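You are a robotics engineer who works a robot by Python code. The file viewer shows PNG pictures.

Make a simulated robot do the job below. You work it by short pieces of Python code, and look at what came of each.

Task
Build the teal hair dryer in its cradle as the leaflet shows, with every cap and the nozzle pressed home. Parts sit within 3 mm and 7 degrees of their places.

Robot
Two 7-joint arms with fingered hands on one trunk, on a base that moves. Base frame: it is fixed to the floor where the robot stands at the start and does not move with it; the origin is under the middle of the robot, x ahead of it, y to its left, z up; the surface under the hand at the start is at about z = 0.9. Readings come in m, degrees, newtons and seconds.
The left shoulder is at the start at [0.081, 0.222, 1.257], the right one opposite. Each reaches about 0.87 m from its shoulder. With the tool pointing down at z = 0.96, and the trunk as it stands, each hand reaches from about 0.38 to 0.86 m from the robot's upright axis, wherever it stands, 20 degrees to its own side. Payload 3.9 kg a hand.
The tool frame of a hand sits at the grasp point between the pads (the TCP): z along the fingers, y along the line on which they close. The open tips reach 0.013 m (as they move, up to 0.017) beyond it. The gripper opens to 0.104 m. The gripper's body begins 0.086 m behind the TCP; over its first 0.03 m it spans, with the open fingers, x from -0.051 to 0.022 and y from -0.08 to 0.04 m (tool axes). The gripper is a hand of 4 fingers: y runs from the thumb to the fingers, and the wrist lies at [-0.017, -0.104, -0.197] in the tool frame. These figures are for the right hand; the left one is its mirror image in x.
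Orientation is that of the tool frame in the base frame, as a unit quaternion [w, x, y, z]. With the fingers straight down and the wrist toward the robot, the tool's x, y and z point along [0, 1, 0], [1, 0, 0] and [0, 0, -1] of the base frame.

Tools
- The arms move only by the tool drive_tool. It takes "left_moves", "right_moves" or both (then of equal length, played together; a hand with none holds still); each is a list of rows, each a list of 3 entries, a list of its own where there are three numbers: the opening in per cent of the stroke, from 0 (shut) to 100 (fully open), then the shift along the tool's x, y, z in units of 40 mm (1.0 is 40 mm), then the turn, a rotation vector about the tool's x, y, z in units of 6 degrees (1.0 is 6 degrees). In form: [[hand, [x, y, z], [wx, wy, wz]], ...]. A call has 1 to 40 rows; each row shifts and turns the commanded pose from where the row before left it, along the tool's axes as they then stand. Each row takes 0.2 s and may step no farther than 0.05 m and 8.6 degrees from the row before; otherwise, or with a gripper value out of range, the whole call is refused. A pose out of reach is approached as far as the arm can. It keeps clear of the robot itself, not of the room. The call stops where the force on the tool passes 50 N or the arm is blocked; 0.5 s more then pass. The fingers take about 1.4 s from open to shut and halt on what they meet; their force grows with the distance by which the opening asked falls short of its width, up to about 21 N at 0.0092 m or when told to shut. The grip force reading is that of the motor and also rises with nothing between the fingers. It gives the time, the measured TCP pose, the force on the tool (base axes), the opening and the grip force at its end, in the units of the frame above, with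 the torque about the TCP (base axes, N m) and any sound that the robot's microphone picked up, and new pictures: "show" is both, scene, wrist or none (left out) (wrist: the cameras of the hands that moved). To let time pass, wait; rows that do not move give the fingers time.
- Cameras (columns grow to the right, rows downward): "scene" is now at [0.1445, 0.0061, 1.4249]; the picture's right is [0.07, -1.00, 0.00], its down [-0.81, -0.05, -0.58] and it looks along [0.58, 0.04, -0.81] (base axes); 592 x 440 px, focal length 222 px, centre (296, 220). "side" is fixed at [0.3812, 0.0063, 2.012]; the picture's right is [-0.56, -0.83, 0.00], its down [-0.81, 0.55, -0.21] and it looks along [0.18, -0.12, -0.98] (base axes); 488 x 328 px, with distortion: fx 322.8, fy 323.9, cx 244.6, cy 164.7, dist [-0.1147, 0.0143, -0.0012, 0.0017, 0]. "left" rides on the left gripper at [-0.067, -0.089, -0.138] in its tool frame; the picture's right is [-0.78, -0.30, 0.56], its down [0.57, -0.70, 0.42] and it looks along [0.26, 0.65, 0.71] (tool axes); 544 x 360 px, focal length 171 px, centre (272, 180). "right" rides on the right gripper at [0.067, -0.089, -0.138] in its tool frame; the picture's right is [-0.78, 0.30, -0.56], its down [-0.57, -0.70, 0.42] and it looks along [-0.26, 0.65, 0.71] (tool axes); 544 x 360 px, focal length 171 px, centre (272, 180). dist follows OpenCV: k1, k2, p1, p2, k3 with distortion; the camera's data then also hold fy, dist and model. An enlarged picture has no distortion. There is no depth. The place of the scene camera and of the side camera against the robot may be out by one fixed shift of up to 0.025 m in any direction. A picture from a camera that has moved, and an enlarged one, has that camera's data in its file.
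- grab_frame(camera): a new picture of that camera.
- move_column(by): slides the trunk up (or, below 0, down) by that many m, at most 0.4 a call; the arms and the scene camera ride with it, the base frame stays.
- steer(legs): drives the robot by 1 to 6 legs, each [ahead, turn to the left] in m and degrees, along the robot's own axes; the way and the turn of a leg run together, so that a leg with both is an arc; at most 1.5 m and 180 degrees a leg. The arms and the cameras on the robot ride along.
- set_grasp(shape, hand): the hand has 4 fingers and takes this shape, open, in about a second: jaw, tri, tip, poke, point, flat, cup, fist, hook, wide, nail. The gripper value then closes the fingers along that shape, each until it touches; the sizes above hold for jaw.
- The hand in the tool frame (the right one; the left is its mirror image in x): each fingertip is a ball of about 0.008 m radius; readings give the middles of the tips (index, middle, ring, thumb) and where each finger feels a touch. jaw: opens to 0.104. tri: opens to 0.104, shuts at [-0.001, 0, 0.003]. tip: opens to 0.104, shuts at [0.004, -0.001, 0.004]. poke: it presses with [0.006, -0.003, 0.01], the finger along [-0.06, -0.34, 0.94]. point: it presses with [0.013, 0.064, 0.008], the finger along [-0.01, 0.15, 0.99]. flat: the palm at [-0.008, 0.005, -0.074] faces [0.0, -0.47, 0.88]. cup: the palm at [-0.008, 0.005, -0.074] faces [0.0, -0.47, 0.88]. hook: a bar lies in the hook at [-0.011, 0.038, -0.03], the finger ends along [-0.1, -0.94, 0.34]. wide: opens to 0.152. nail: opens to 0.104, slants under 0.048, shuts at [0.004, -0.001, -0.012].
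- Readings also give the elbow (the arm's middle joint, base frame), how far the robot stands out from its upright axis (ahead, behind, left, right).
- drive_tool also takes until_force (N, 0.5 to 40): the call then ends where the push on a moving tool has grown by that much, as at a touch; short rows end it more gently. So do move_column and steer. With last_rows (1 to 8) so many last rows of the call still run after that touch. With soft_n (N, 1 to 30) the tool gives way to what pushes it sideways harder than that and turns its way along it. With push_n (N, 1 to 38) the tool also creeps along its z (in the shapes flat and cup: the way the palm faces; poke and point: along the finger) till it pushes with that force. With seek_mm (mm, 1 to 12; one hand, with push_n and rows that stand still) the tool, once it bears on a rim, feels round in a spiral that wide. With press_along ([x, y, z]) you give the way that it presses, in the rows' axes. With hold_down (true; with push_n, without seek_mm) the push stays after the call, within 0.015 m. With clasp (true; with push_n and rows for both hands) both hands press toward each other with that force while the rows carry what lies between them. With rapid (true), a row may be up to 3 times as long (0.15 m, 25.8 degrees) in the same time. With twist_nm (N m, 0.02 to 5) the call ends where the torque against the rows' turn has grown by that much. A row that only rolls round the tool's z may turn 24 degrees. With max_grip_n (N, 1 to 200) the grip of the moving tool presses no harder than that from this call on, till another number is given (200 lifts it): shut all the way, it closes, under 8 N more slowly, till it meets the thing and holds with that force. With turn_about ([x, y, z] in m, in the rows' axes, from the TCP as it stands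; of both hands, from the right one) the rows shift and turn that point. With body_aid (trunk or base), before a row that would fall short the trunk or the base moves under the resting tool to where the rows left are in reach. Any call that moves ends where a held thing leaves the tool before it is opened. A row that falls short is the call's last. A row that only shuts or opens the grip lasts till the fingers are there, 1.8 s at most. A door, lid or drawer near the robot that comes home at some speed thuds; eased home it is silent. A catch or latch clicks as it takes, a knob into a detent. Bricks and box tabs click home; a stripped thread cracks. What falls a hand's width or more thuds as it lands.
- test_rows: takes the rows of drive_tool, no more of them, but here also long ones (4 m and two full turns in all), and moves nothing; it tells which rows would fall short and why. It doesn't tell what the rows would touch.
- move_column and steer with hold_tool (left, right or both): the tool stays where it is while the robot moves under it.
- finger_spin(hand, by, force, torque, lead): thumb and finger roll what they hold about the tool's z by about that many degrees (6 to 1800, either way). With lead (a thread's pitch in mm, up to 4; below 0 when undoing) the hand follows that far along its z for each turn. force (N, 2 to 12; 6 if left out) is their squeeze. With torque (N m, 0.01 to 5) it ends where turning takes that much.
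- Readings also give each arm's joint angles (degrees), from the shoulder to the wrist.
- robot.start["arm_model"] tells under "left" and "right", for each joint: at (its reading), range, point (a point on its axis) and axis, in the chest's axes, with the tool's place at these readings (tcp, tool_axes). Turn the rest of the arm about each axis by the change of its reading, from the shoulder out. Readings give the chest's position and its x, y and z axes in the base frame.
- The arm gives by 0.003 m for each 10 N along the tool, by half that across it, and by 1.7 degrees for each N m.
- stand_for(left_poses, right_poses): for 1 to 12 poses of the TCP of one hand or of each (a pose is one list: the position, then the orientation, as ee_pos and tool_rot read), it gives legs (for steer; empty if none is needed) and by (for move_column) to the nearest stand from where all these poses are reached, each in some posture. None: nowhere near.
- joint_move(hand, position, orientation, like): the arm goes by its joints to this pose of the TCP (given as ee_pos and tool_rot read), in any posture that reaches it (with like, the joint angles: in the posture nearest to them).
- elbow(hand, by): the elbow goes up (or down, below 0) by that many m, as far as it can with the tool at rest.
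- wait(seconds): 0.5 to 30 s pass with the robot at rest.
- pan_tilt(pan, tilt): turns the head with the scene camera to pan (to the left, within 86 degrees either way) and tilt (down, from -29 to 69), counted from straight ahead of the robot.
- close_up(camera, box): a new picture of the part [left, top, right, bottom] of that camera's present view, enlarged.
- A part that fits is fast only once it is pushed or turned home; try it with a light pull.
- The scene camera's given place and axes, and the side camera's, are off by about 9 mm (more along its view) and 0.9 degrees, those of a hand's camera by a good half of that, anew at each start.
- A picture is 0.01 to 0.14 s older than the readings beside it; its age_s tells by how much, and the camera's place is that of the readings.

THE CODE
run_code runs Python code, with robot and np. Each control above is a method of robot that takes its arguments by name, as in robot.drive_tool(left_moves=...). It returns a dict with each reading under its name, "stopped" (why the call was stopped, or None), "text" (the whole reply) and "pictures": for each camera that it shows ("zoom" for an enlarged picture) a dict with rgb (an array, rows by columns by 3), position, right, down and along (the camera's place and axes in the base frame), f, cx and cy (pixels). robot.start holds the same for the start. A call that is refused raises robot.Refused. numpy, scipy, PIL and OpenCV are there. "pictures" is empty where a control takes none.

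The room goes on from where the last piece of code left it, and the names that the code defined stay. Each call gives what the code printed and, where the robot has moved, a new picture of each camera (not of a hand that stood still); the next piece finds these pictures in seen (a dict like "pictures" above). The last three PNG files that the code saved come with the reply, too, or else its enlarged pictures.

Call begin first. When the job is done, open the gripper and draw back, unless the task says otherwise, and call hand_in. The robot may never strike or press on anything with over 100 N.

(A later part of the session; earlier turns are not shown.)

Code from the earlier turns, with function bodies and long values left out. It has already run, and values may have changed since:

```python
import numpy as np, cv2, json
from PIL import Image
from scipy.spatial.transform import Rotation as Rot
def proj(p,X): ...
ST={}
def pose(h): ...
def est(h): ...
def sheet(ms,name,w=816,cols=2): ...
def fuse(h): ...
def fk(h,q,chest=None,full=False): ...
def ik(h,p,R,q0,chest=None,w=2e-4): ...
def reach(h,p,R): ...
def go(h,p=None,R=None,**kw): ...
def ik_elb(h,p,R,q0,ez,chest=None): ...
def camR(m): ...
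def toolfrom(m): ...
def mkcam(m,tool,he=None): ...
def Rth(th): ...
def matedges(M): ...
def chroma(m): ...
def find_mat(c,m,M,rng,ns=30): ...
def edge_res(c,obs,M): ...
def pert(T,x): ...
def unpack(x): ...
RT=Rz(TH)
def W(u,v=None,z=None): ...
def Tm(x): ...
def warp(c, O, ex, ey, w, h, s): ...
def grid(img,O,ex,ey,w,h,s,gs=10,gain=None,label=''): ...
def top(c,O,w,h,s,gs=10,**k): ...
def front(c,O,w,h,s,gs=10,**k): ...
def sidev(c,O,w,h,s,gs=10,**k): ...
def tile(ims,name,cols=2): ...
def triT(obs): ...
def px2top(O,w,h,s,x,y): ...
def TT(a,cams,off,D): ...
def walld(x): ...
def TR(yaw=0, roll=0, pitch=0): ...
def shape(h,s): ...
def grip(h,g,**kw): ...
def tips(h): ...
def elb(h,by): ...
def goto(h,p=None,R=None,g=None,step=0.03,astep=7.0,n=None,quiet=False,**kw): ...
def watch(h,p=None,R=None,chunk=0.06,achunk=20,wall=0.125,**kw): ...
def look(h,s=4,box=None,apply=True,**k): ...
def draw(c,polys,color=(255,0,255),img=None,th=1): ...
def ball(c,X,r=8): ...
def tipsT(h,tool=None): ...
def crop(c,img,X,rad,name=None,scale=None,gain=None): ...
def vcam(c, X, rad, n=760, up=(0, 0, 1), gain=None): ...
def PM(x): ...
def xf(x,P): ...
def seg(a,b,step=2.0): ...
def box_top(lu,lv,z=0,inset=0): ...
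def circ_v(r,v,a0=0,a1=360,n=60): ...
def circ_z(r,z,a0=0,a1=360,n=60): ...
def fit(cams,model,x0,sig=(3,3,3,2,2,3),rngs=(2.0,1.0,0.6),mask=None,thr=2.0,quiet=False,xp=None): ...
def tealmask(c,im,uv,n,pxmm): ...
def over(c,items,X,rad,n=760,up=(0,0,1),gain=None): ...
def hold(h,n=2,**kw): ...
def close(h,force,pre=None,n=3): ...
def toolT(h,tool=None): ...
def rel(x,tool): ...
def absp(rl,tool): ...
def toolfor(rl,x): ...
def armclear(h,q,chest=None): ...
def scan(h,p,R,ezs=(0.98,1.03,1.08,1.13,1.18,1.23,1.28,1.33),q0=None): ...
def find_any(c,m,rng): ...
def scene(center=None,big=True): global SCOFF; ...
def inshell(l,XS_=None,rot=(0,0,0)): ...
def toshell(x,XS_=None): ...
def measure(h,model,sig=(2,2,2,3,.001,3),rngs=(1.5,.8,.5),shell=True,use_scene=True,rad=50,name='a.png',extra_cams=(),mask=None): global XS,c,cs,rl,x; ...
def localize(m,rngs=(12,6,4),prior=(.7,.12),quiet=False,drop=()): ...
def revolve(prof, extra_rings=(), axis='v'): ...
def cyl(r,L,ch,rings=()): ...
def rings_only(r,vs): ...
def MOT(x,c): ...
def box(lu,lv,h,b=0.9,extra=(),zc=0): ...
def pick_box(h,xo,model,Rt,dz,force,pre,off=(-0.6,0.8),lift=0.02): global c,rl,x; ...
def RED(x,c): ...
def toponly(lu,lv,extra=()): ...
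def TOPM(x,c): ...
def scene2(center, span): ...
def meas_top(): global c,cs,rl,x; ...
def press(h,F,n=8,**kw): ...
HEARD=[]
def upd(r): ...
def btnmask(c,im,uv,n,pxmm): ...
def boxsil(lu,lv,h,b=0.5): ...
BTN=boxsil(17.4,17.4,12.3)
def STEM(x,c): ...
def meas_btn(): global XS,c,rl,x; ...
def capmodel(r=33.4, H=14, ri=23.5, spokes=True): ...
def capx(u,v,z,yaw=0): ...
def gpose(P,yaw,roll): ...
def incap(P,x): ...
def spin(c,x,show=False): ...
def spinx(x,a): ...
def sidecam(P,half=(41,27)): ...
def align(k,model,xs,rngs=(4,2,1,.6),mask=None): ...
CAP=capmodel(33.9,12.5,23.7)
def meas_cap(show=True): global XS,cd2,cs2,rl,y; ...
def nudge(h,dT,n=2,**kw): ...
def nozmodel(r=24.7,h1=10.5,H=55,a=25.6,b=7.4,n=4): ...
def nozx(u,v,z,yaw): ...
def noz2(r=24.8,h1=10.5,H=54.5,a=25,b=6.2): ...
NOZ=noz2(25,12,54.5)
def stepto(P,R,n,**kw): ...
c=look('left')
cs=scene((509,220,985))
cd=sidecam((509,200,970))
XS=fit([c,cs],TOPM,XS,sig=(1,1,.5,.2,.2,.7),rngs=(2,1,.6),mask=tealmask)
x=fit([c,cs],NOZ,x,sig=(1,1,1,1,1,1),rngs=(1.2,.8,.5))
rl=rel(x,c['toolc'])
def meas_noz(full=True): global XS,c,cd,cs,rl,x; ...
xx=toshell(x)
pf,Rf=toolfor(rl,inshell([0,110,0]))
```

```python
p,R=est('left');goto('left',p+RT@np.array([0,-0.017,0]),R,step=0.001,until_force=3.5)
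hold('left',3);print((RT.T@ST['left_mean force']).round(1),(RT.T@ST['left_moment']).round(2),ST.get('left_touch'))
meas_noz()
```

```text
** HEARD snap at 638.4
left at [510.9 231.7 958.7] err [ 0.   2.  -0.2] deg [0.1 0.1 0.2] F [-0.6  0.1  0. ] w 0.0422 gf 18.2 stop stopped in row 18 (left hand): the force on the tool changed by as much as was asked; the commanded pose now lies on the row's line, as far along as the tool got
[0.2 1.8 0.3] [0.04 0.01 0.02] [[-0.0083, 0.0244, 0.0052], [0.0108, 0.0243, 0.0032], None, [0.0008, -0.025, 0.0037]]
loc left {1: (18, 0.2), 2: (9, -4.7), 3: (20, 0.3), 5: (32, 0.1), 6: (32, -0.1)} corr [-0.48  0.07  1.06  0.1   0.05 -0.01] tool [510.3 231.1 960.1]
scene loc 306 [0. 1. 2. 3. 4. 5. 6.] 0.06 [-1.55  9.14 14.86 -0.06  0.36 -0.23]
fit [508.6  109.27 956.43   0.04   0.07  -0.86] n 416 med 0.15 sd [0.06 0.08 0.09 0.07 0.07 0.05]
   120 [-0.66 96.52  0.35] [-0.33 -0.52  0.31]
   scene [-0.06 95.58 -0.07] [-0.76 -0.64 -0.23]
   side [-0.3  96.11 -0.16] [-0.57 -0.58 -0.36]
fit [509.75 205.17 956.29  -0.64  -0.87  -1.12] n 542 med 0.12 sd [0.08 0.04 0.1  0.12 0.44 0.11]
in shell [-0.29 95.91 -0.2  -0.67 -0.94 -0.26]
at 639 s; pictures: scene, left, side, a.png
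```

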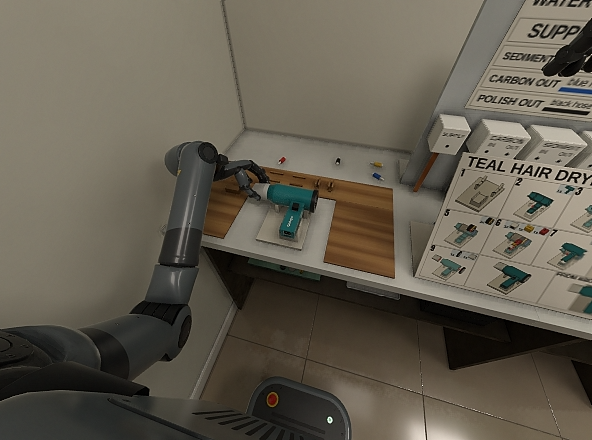

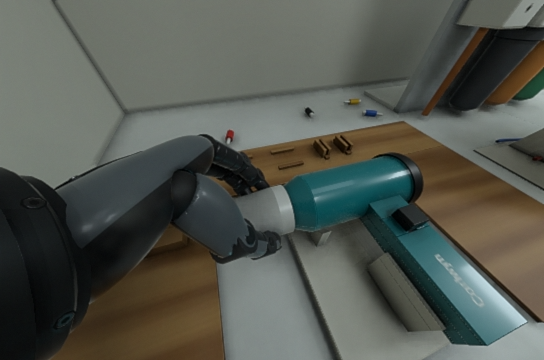

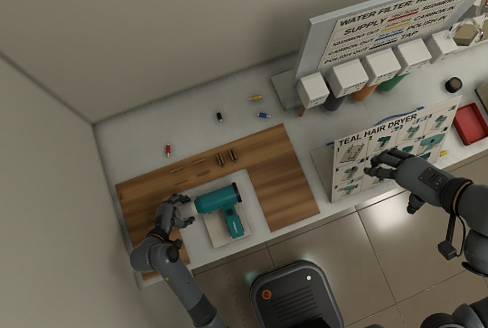

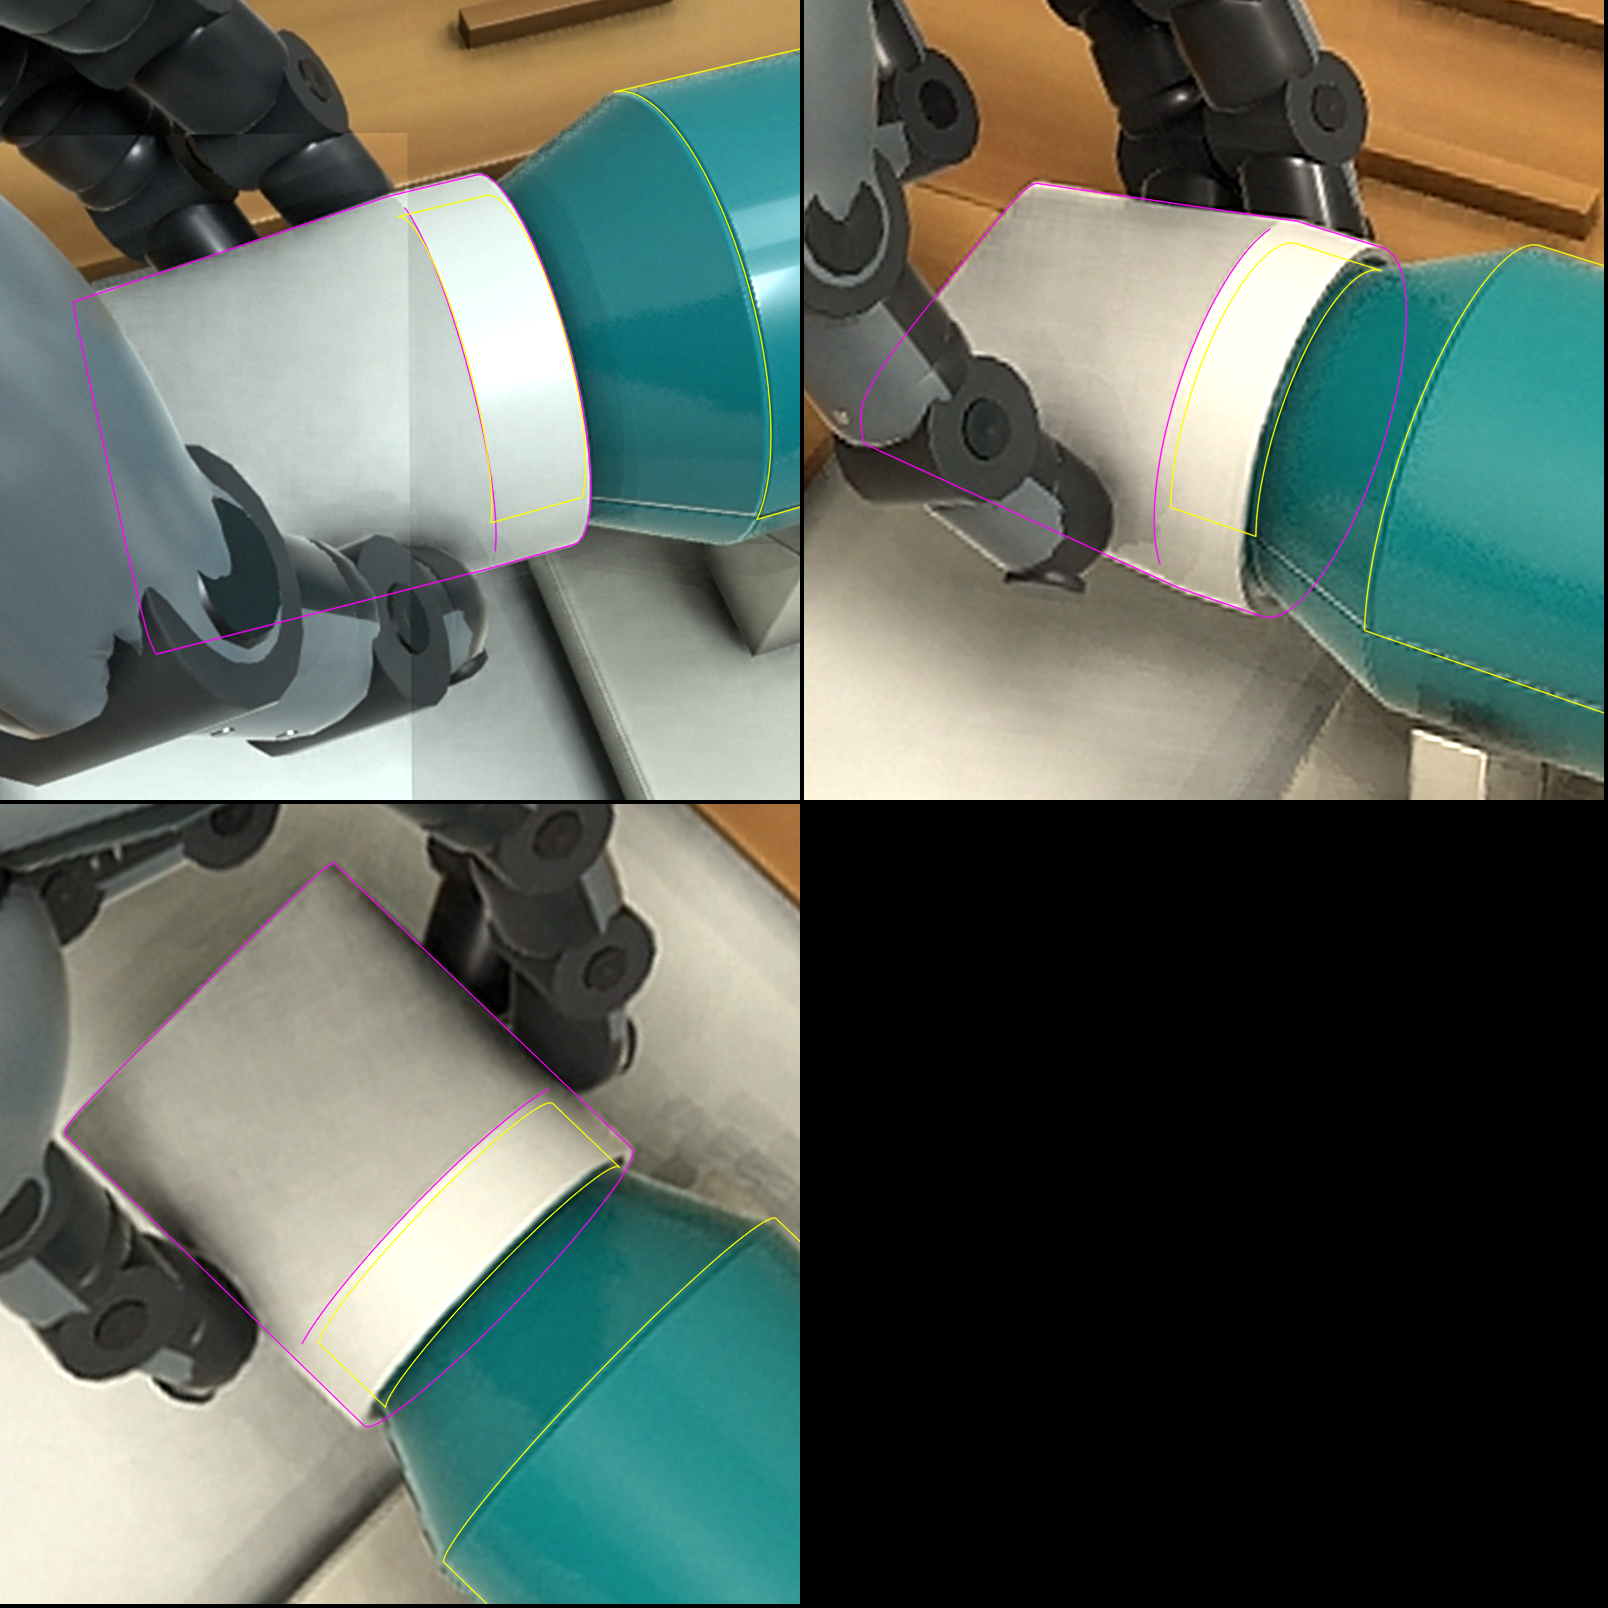

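```python
ax=(est('left')[1].T@(RT@np.array([0,-1.,0]))).tolist()
r=press('left',13,n=14,press_along=ax);print(tips('left').round(1).tolist(),ST.get('left_touch'),(RT.T@ST['left_moment']).round(2))
meas_noz()
for i in range(14):
    F=nudge('left',[0,1.5,0])
    if F[1]<-2.5 or Tm(pose('left')[0])[1]>235: break
print(ST['stands out'],walld(ST['left_elbow']))
meas_noz()
```

```text
press 13 moved [ 0.5 -2.4  2. ] at [511.4 229.2 960.7] F [ 2.6 11.1  1.4] now [ 4.2 12.8  1. ] None
[[-8.9, 29.8, 4.1], [10.1, 29.3, 4.1], [29.0, -5.2, -64.5], [1.2, -31.1, 2.5]] [[-0.0084, 0.025, 0.0046], [0.0114, 0.0252, 0.0031], None, [0.0009, -0.0241, 0.0038]] [ 0.02  0.   -0.09]
loc left {1: (19, 0.1), 2: (4, -1.6), 3: (23, 0.3), 5: (32, 0.2), 6: (32, -0.3)} corr [-1.03  0.32  0.47  0.1  -0.06  0.14] tool [510.3 228.9 961.1]
scene loc 304 [0. 1. 2. 3. 4. 5. 6.] 0.06 [-1.49  9.13 14.91 -0.06  0.36 -0.23]
fit [507.71 108.15 957.39   0.18   0.07  -1.61] n 430 med 0.18 sd [0.06 0.08 0.1  0.08 0.07 0.05]
   121 [-0.27 96.47  0.33] [-0.29 -1.3   0.3 ]
   scene [-0.09 95.28  0.29] [-0.82 -1.26 -0.01]
   side [-0.76 95.65 -0.93] [-0.5  -1.24 -0.06]
fit [510.59 203.93 957.    -0.45  -1.82  -1.31] n 527 med 0.16 sd [0.08 0.04 0.11 0.13 0.51 0.12]
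in shell [ 0.18 95.83 -0.69 -0.6  -1.89  0.3 ]
[511.4 229.3 960.5] F [ 2.7 10.6  2.2] None
[511.1 229.2 958.9] F [2.4 9.8 1.1] None
[511.1 229.3 958.9] F [2.2 8.1 0.6] None
[510.6 230.6 959.2] F [ 2.   6.8 -0. ] None
[510.6 230.9 958.8] F [ 0.9  4.9 -0.1] None
[508.4 231.1 957.4] F [1.  3.1 0.1] None
[508.5 231.4 957.6] F [-0.1  1.2  0.8] None
[511.1 231.6 958.6] F [-0.  -0.6  0.7] None
[510.7 232.5 958.6] F [-0.9 -1.1  0.5] None
[509.7 233.7 958.7] F [-1.2 -2.7  0.6] None
[0.671, 0.241, 0.439, 0.556] 0.19600333026019745
loc left {1: (19, 0.1), 2: (8, -1.7), 3: (22, 0.2), 5: (31, 0.1), 6: (33, 0.0)} corr [-0.08 -0.3   1.52 -0.01  0.12  0.02] tool [510.1 233.7 960. ]
scene loc 312 [0. 1. 2. 3. 4. 5. 6.] 0.06 [-1.53  9.12 14.86 -0.06  0.36 -0.23]
fit [509.16 110.68 956.33   0.01   0.15  -0.7 ] n 458 med 0.19 sd [0.05 0.07 0.09 0.07 0.07 0.05]
   122 [-0.89 96.45 -0.12] [-0.4  -1.82  0.02]
   scene [-0.77 96.99 -0.47] [-0.71 -2.03  0.17]
   side [-0.88 97.58 -0.94] [-0.19 -1.87  0.11]
fit [509.99 208.12 955.22  -0.16  -1.01  -0.46] n 459 med 0.17 sd [0.1  0.05 0.13 0.14 0.43 0.12]
in shell [-0.36 97.44 -1.13 -0.17 -1.16  0.24]
at 653 s; pictures: scene, side, a.png
```

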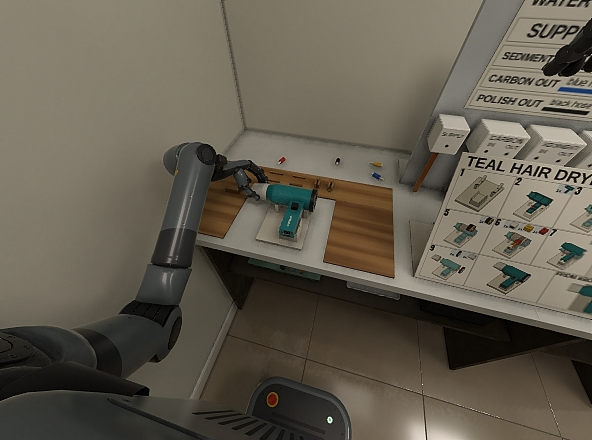

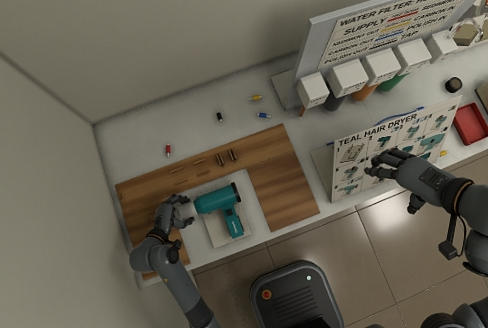

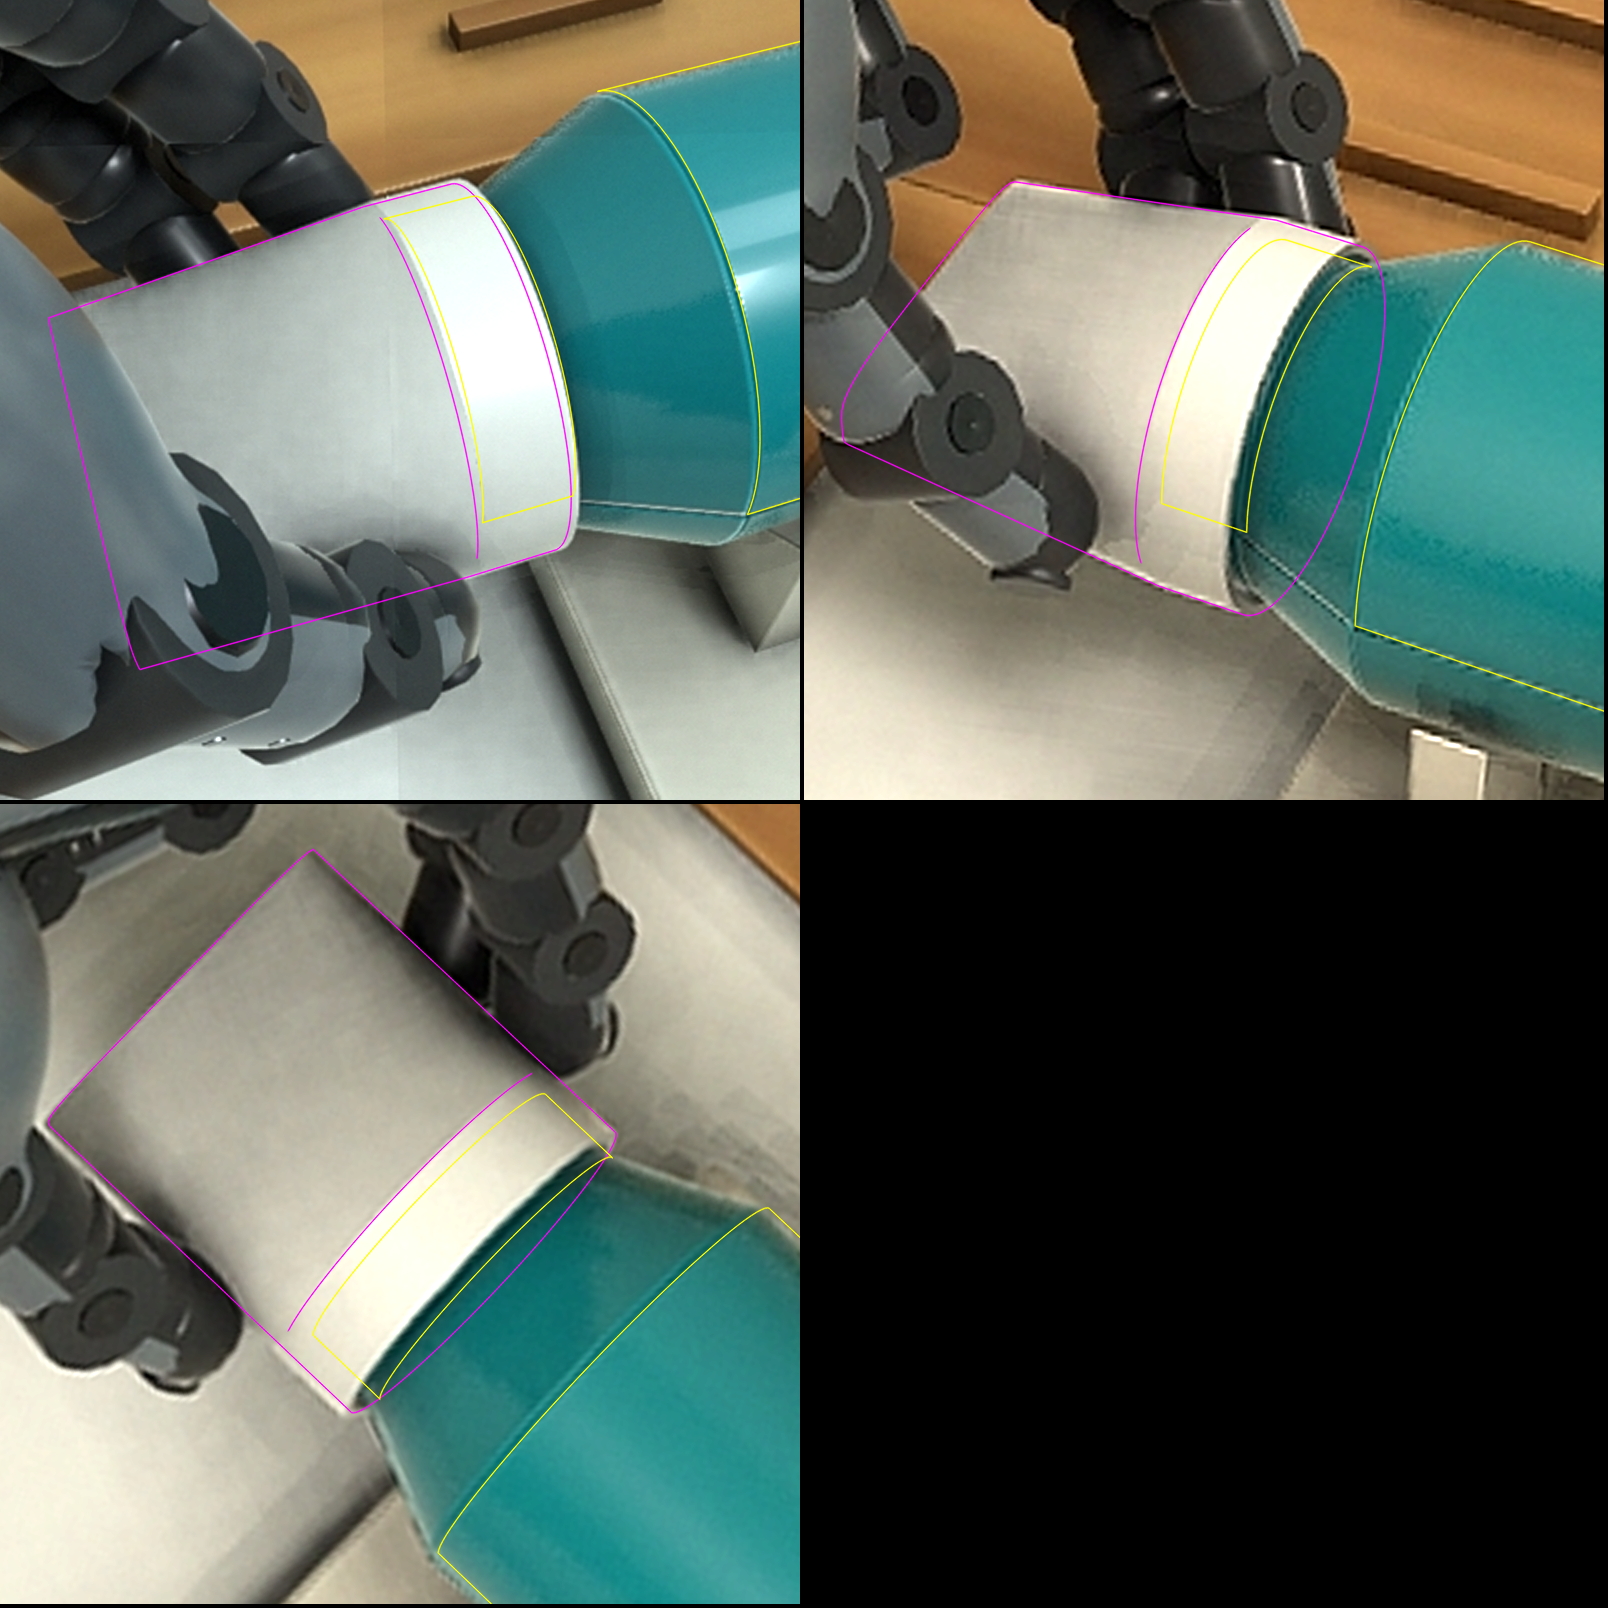

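```python
F=nudge('left',[0,-1.5,0]);F=nudge('left',[0,-1.2,0]);F=nudge('left',[0,-0.8,0])
meas_noz()
```

```text
[509.6 233.5 958.8] F [-0.3 -1.4  0.7] None
[510.7 234.3 958.2] F [-0.6  1.   2.7] None
[510.8 234.  958.3] F [-0.2  1.1  2.5] None
loc left {1: (18, 0.2), 2: (9, -2.7), 3: (23, 0.2), 5: (31, 0.1), 6: (33, -0.1)} corr [0.11 0.99 0.53 0.08 0.01 0.04] tool [510.1 232.7 960. ]
scene loc 314 [0. 1. 2. 3. 4. 5. 6.] 0.06 [-1.47  9.08 14.86 -0.06  0.36 -0.22]
fit [508.96 110.81 956.59   0.11   0.06  -0.6 ] n 395 med 0.15 sd [0.07 0.08 0.09 0.07 0.07 0.06]
   123 [-0.64 96.42 -0.4 ] [-0.14 -0.98  0.45]
   scene [ 0.65 96.05 -1.24] [-0.68 -1.24 -0.25]
   side [-0.89 97.14 -1.77] [-0.49 -1.04  0.25]
fit [509.4  207.   956.36  -0.47  -0.67  -0.63] n 538 med 0.14 sd [0.08 0.04 0.1  0.13 0.43 0.11]
in shell [-0.57 96.18 -0.41 -0.58 -0.74 -0.03]
at 657 s; pictures: scene, side, a.png
```

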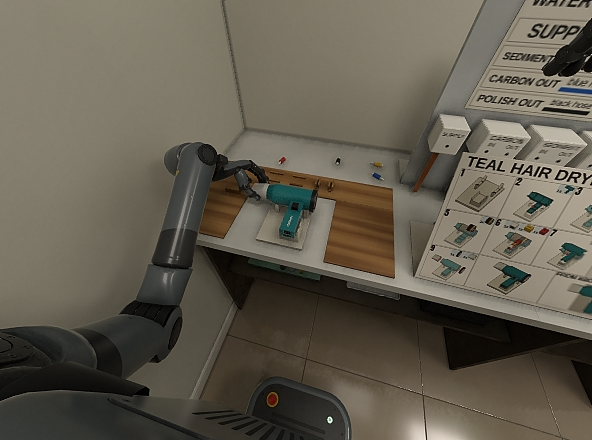

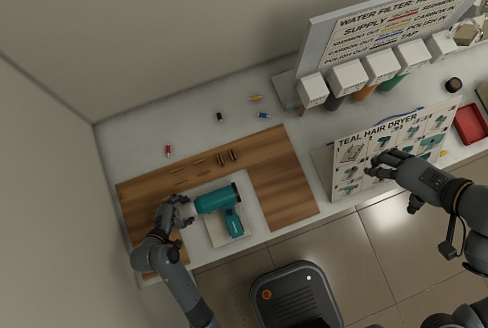

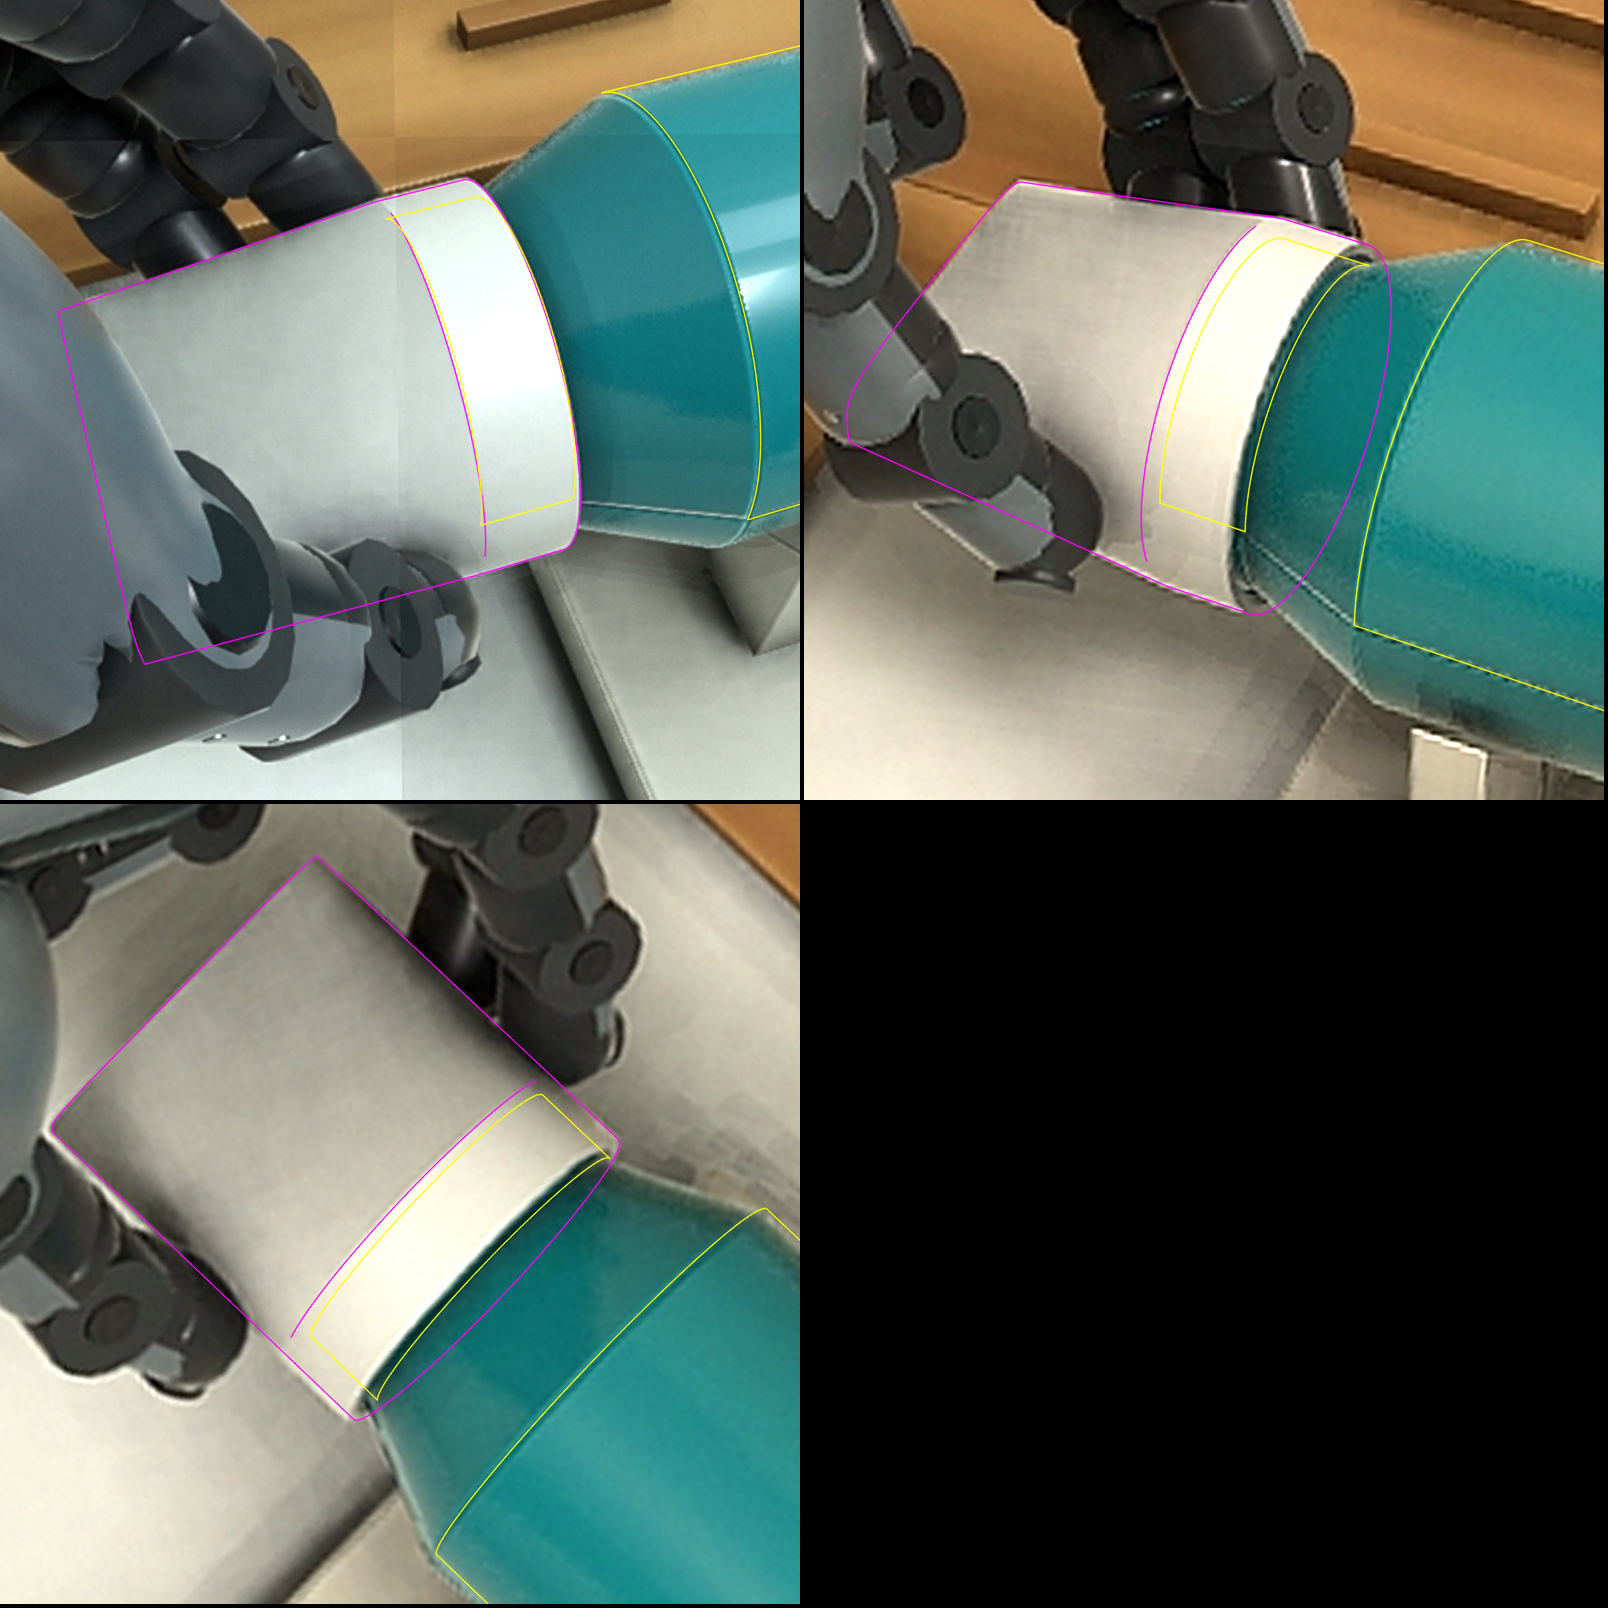

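```python
F=nudge('left',[0,0,0.8])
grip('left',75,max_grip_n=200);hold('left',2);print(ST.get('left_touch'),ST['left_width'])
p,R=est('left');P=Tm(p)
stepto(P+[0,5,60],R,3,step=0.006,until_force=4)
def meas_all(use_wrist=True):
    global c,cs,cd,XS,XNZ,XCP,XBT
    cs=scene2((490,150,956),(60,45));cd=sidecam((490,150,956),(48,40));cams=[cs]
    if use_wrist: c=look('left');cams=[c,cs]
    XS=fit(cams,TOPM,XS,sig=(1,1.5,.5,.2,.2,.7),rngs=(2,1,.6),mask=tealmask)
    cd,dd=align(cd,TOPM,XS,rngs=(2.5,1.2,.6),mask=tealmask);cams=cams+[cd]
    XNZ=fit(cams,NOZ,inshell([0,96,0]),sig=(1,1,1,1,2,1),rngs=(2,1,.6));print('nozzle in shell',toshell(XNZ).round(2))
    XCP=fit(cams,CAP,inshell([0,-48,0]),sig=(1,1,1,1,.01,1),rngs=(1.5,1,.6));print('cap in shell',toshell(XCP).round(2))
    XBT=fit(cams,BTN,inshell([-54.5,-0.3,19.6]),sig=(1,1,1,1,1,1),rngs=(1.5,1,.6));print('button in shell',toshell(XBT).round(2))
    return cams
cams=meas_all()
tile([over(k,[(XNZ,NOZ),(XS,TOPM),(XCP,CAP),(XBT,BTN)],(485,160,956),125,820) for k in cams],'a.png',2)
```

```text
[510.5 232.5 958.3] F [-0.1  1.   1.1] None
None 0.0776
[510. 234. 980.] out 0.436 elbow [ 91. 282. 996.] [16.5, 16.1, 12.7, 103.8, 45.4, -82.5, 15.7] None
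[ 510.  236. 1000.] out 0.437 elbow [  96.  284. 1002.] [18.0, 17.0, 13.2, 105.0, 45.9, -84.8, 17.5] None
[ 510.  237. 1020.] out 0.439 elbow [ 108.  288. 1007.] [19.3, 18.0, 13.8, 106.1, 46.5, -86.9, 19.1] None
scene loc 363 [0. 1. 2. 3. 4. 5. 6. 7.] 0.06 [-1.57  9.09 14.82 -0.06  0.36 -0.23]
loc left {1: (22, 0.0), 2: (46, 0.1), 3: (31, -0.1), 5: (40, -0.0), 6: (31, 0.0)} corr [ 0.3   0.42 -0.07  0.06 -0.04 -0.02] tool [ 510.2  237.2 1019.7]
fit [508.79 110.41 956.39   0.09   0.06  -0.75] n 451 med 0.14 sd [0.04 0.08 0.12 0.11 0.08 0.05]
fit [509.42 206.37 956.3   -0.4   -1.15  -0.65] n 523 med 0.18 sd [0.1  0.05 0.11 0.13 0.41 0.14]
nozzle in shell [-0.63 95.95 -0.24 -0.49 -1.21  0.1 ]
fit [508.88  62.49 955.95   0.41   0.06  -0.02] n 321 med 0.18 sd [0.08 0.04 0.11 0.11 0.01 0.11]
cap in shell [  0.72 -47.92  -0.36   0.31   0.     0.74]
fit [453.57 110.49 976.13  -0.78   1.28  -0.58] n 287 med 0.11 sd [0.06 0.05 0.1  0.55 0.53 0.37]
button in shell [-55.24  -0.62  19.69  -0.88   1.22   0.18]
at 664 s; pictures: scene, left, side, a.png
```

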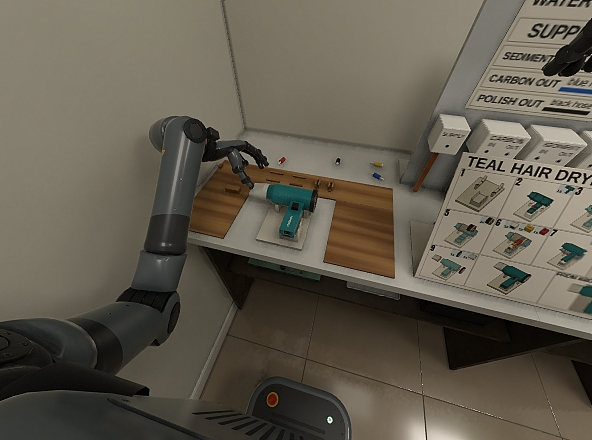

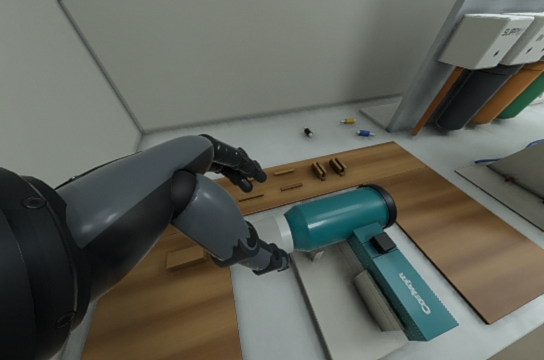

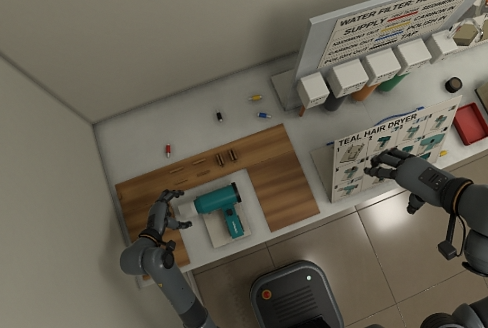

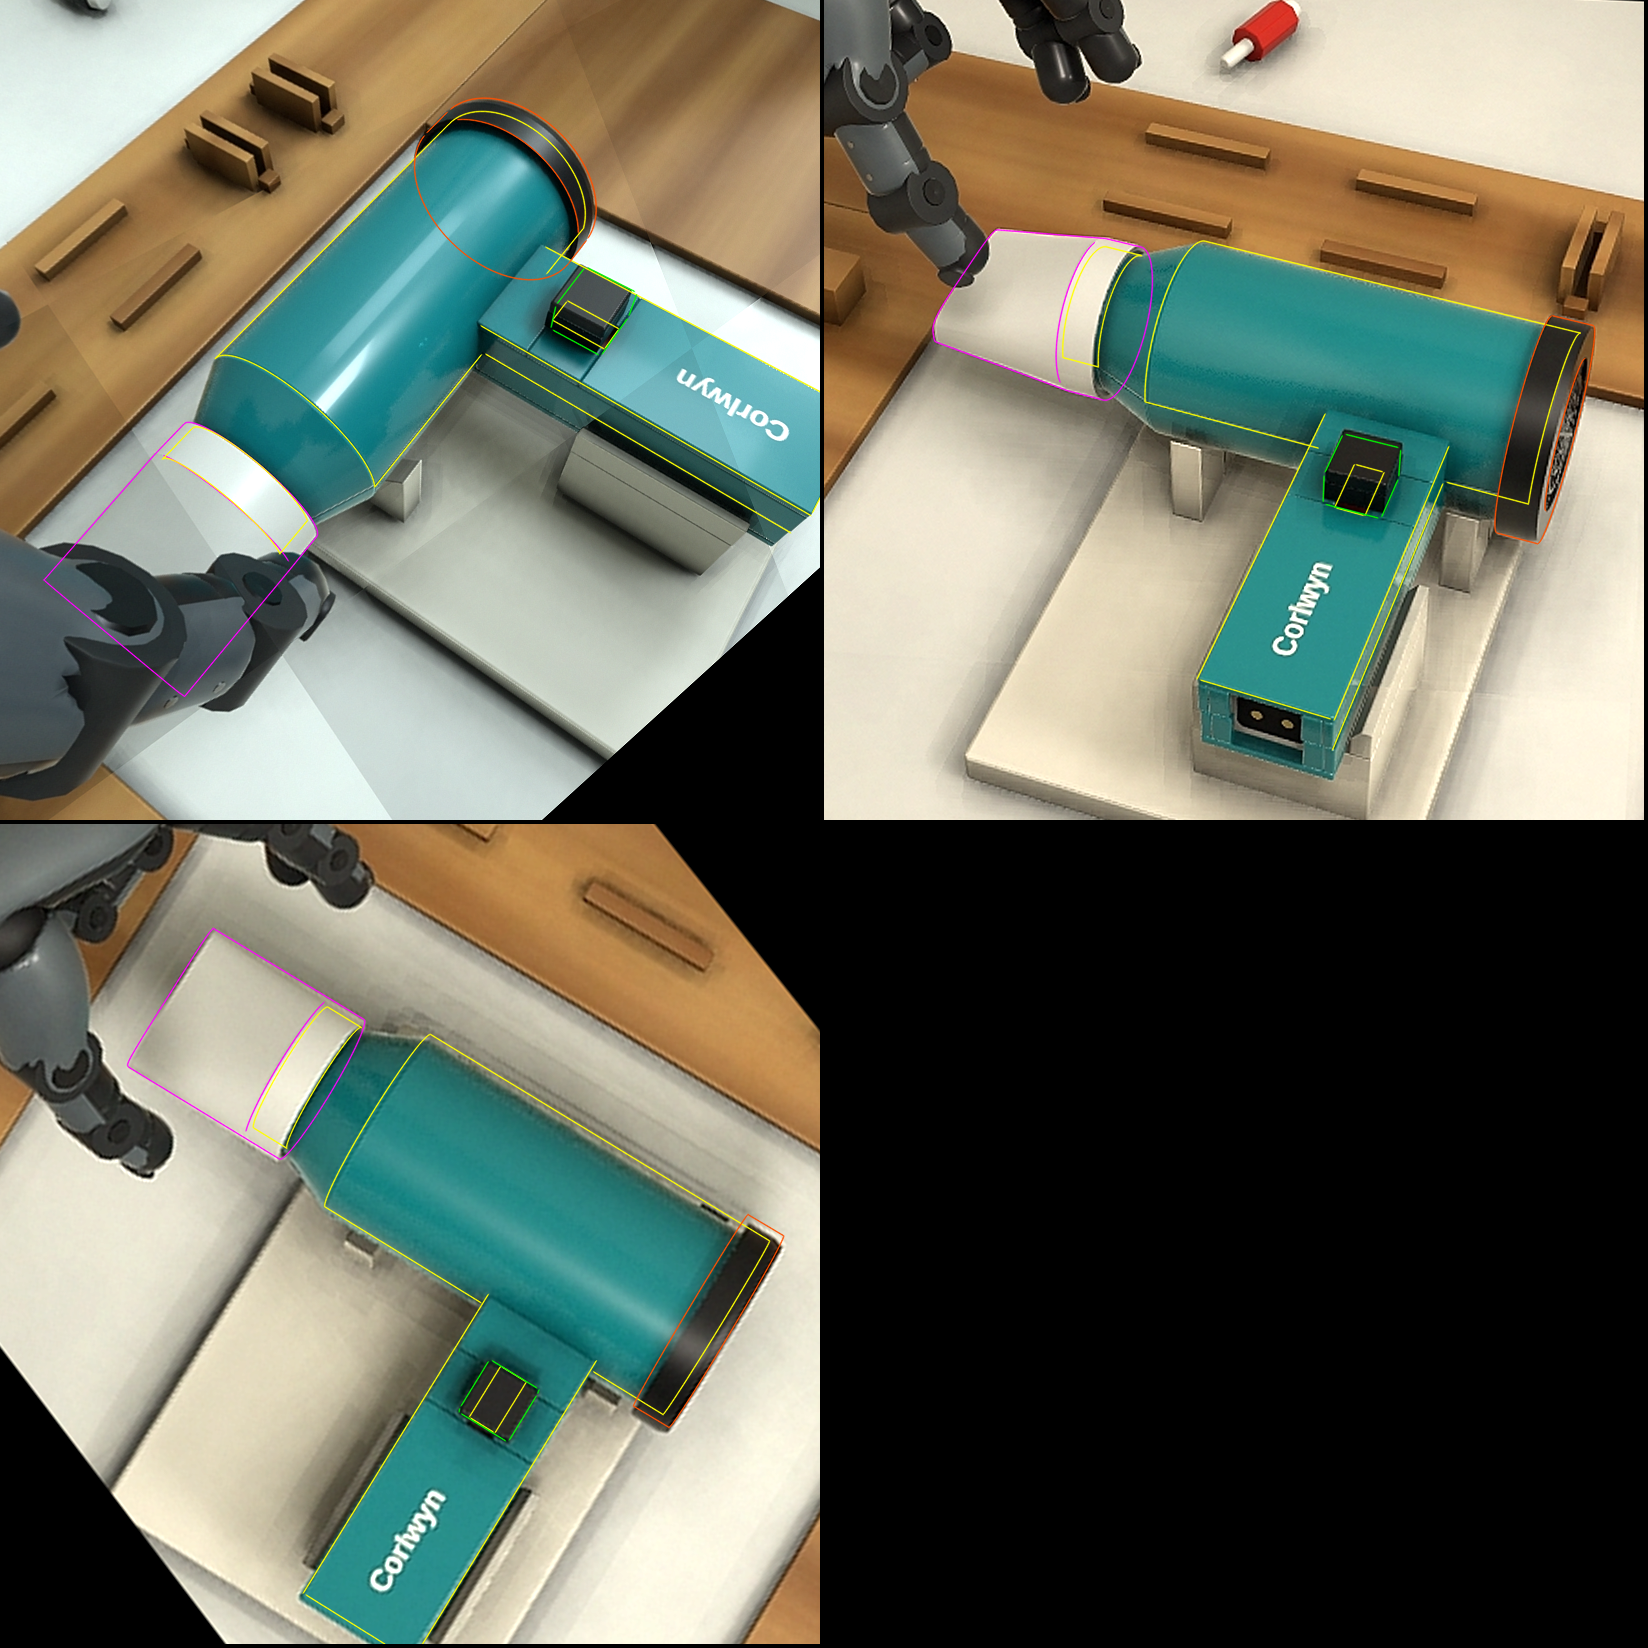

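```python
stepto((470,235,1080),TR(0,0),5,step=0.015,astep=5)
watch('left',W((400,240,1110)),TR(0,0),chunk=0.03,wall=0.15)
r=robot.pan_tilt(pan=-20,tilt=45);upd(r);k=r['pictures']['scene']
uv=proj(k,W(np.array([[380,-222,900],[504,-216,1187]])));print(uv)
Image.fromarray(k['rgb']).save('a.png')
```

```text
[ 502.  237. 1032.] out 0.417 elbow [ 106.  295. 1009.] [19.4, 19.9, 10.6, 110.2, 41.9, -89.4, 21.1] None
[ 494.  236. 1044.] out 0.397 elbow [ 108.  305. 1013.] [19.9, 22.2, 7.1, 113.7, 37.7, -92.4, 22.3] None
[ 486.  236. 1056.] out 0.403 elbow [ 112.  314. 1020.] [20.7, 24.6, 3.3, 116.7, 33.3, -95.5, 23.6] None
[ 478.  235. 1068.] out 0.415 elbow [ 116.  320. 1027.] [21.8, 27.1, -0.8, 119.5, 28.8, -98.6, 24.5] None
[ 470.  235. 1080.] out 0.425 elbow [ 124.  329. 1035.] [23.5, 29.6, -4.9, 121.7, 24.9, -102.3, 25.1] None
elbow [ 133.  257. 1015.] wall 0.218 [25.8, 14.0, 1.1, 119.2, 11.3, -107.0, 12.2] None
left at [ 400.2  240.1 1109.8] err [ 0.7  0.6 -0.8] deg [ 0.1  0.3 -0.1] F [-0.1  0.5 -0.3] w 0.0776 gf 0.1 stop None
   q [20.1, 23.3, 1.1, 135.2, 22.0, -115.3, 21.3] elbow [ 110.  307. 1016.] wall 0.168 chest z 1.2529 out [0.57, 0.241, 0.396, 0.556]
[[309.9042 264.2538]
 [292.4031 152.9525]]
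at 673 s; pictures: scene, left, side, a.png
```

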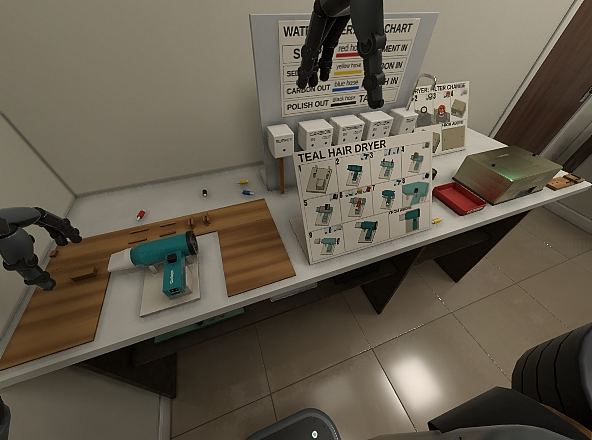

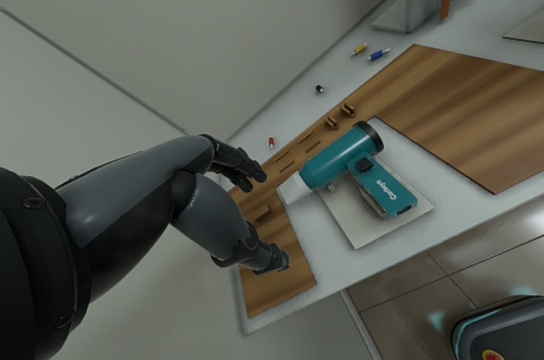

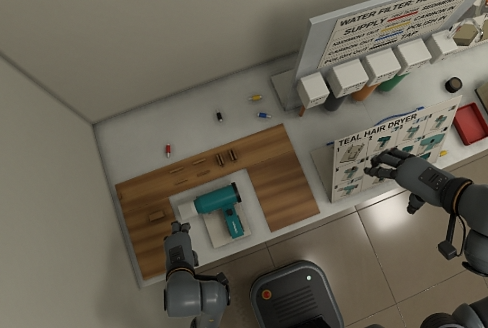

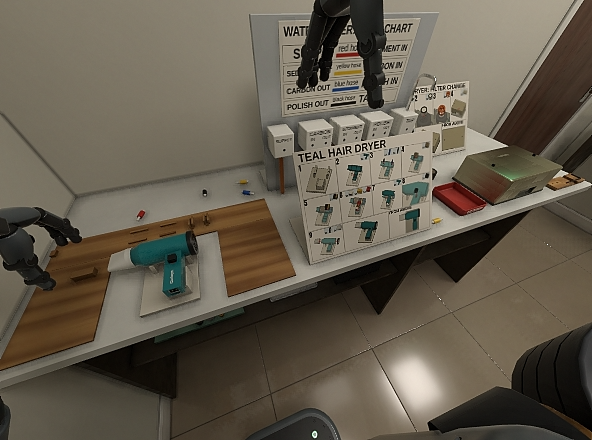

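```python
grip('left',100);upd(robot.wait(seconds=5))
z1=robot.close_up(camera='scene',box=[340,180,440,254])['pictures']['zoom']['rgb']
z2=robot.close_up(camera='scene',box=[90,215,230,319])['pictures']['zoom']['rgb']
z3=robot.close_up(camera='scene',box=[295,125,440,265])['pictures']['zoom']['rgb']
up=lambda z:np.clip(np.array(Image.fromarray(z).resize((820,int(820*z.shape[0]/z.shape[1])),Image.LANCZOS)).astype(float)*1.35,0,255).astype(np.uint8)
tile([up(z1),up(z2)],'a.png',2)
Image.fromarray(np.array(Image.fromarray(z3).resize((1184,880),Image.LANCZOS))).save('b.png')
r=robot.pan_tilt(pan=15,tilt=50);upd(r)
cams=meas_all();print(HEARD)
tile([over(k,[],(485,160,956),130,820) for k in cams[:2]],'c.png',2)
```

```text
scene loc 380 [0. 1. 2. 3. 4. 5. 6. 7.] 0.06 [-1.46  9.06 14.92 -0.06  0.36 -0.22]
loc left {0: (43, -0.1), 1: (50, -0.2), 2: (14, -1.1), 3: (48, -0.3), 4: (13, 0.1), 5: (25, -0.2), 6: (43, 0.1), 7: (21, -0.2)} corr [-0.21 -0.3   0.2  -0.04  0.06 -0.08] tool [ 399.9  240.  1110. ]
fit [509.57 110.72 955.83   0.04  -0.02  -0.66] n 428 med 0.18 sd [0.1  0.08 0.17 0.14 0.09 0.05]
fit [509.97 206.58 955.6   -0.34  -1.77  -1.04] n 615 med 0.19 sd [0.1  0.04 0.12 0.11 0.31 0.12]
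nozzle in shell [-0.71 95.86 -0.29 -0.37 -1.75 -0.38]
fit [509.73  62.63 954.76   0.25  -0.02  -0.15] n 322 med 0.18 sd [0.11 0.04 0.14 0.1  0.01 0.12]
cap in shell [  0.72 -48.08  -1.04   0.21   0.     0.52]
fit [454.62 110.72 976.97  -0.27  -0.28  -0.38] n 320 med 0.18 sd [0.09 0.05 0.16 0.52 0.71 0.41]
button in shell [-54.94  -0.62  21.17  -0.31  -0.26   0.28]
[(506.7, 'snap'), (561.8, 'snap'), (638.4, 'snap')]
at 684 s; pictures: scene, left, side, a.png, b.png, c.png
```

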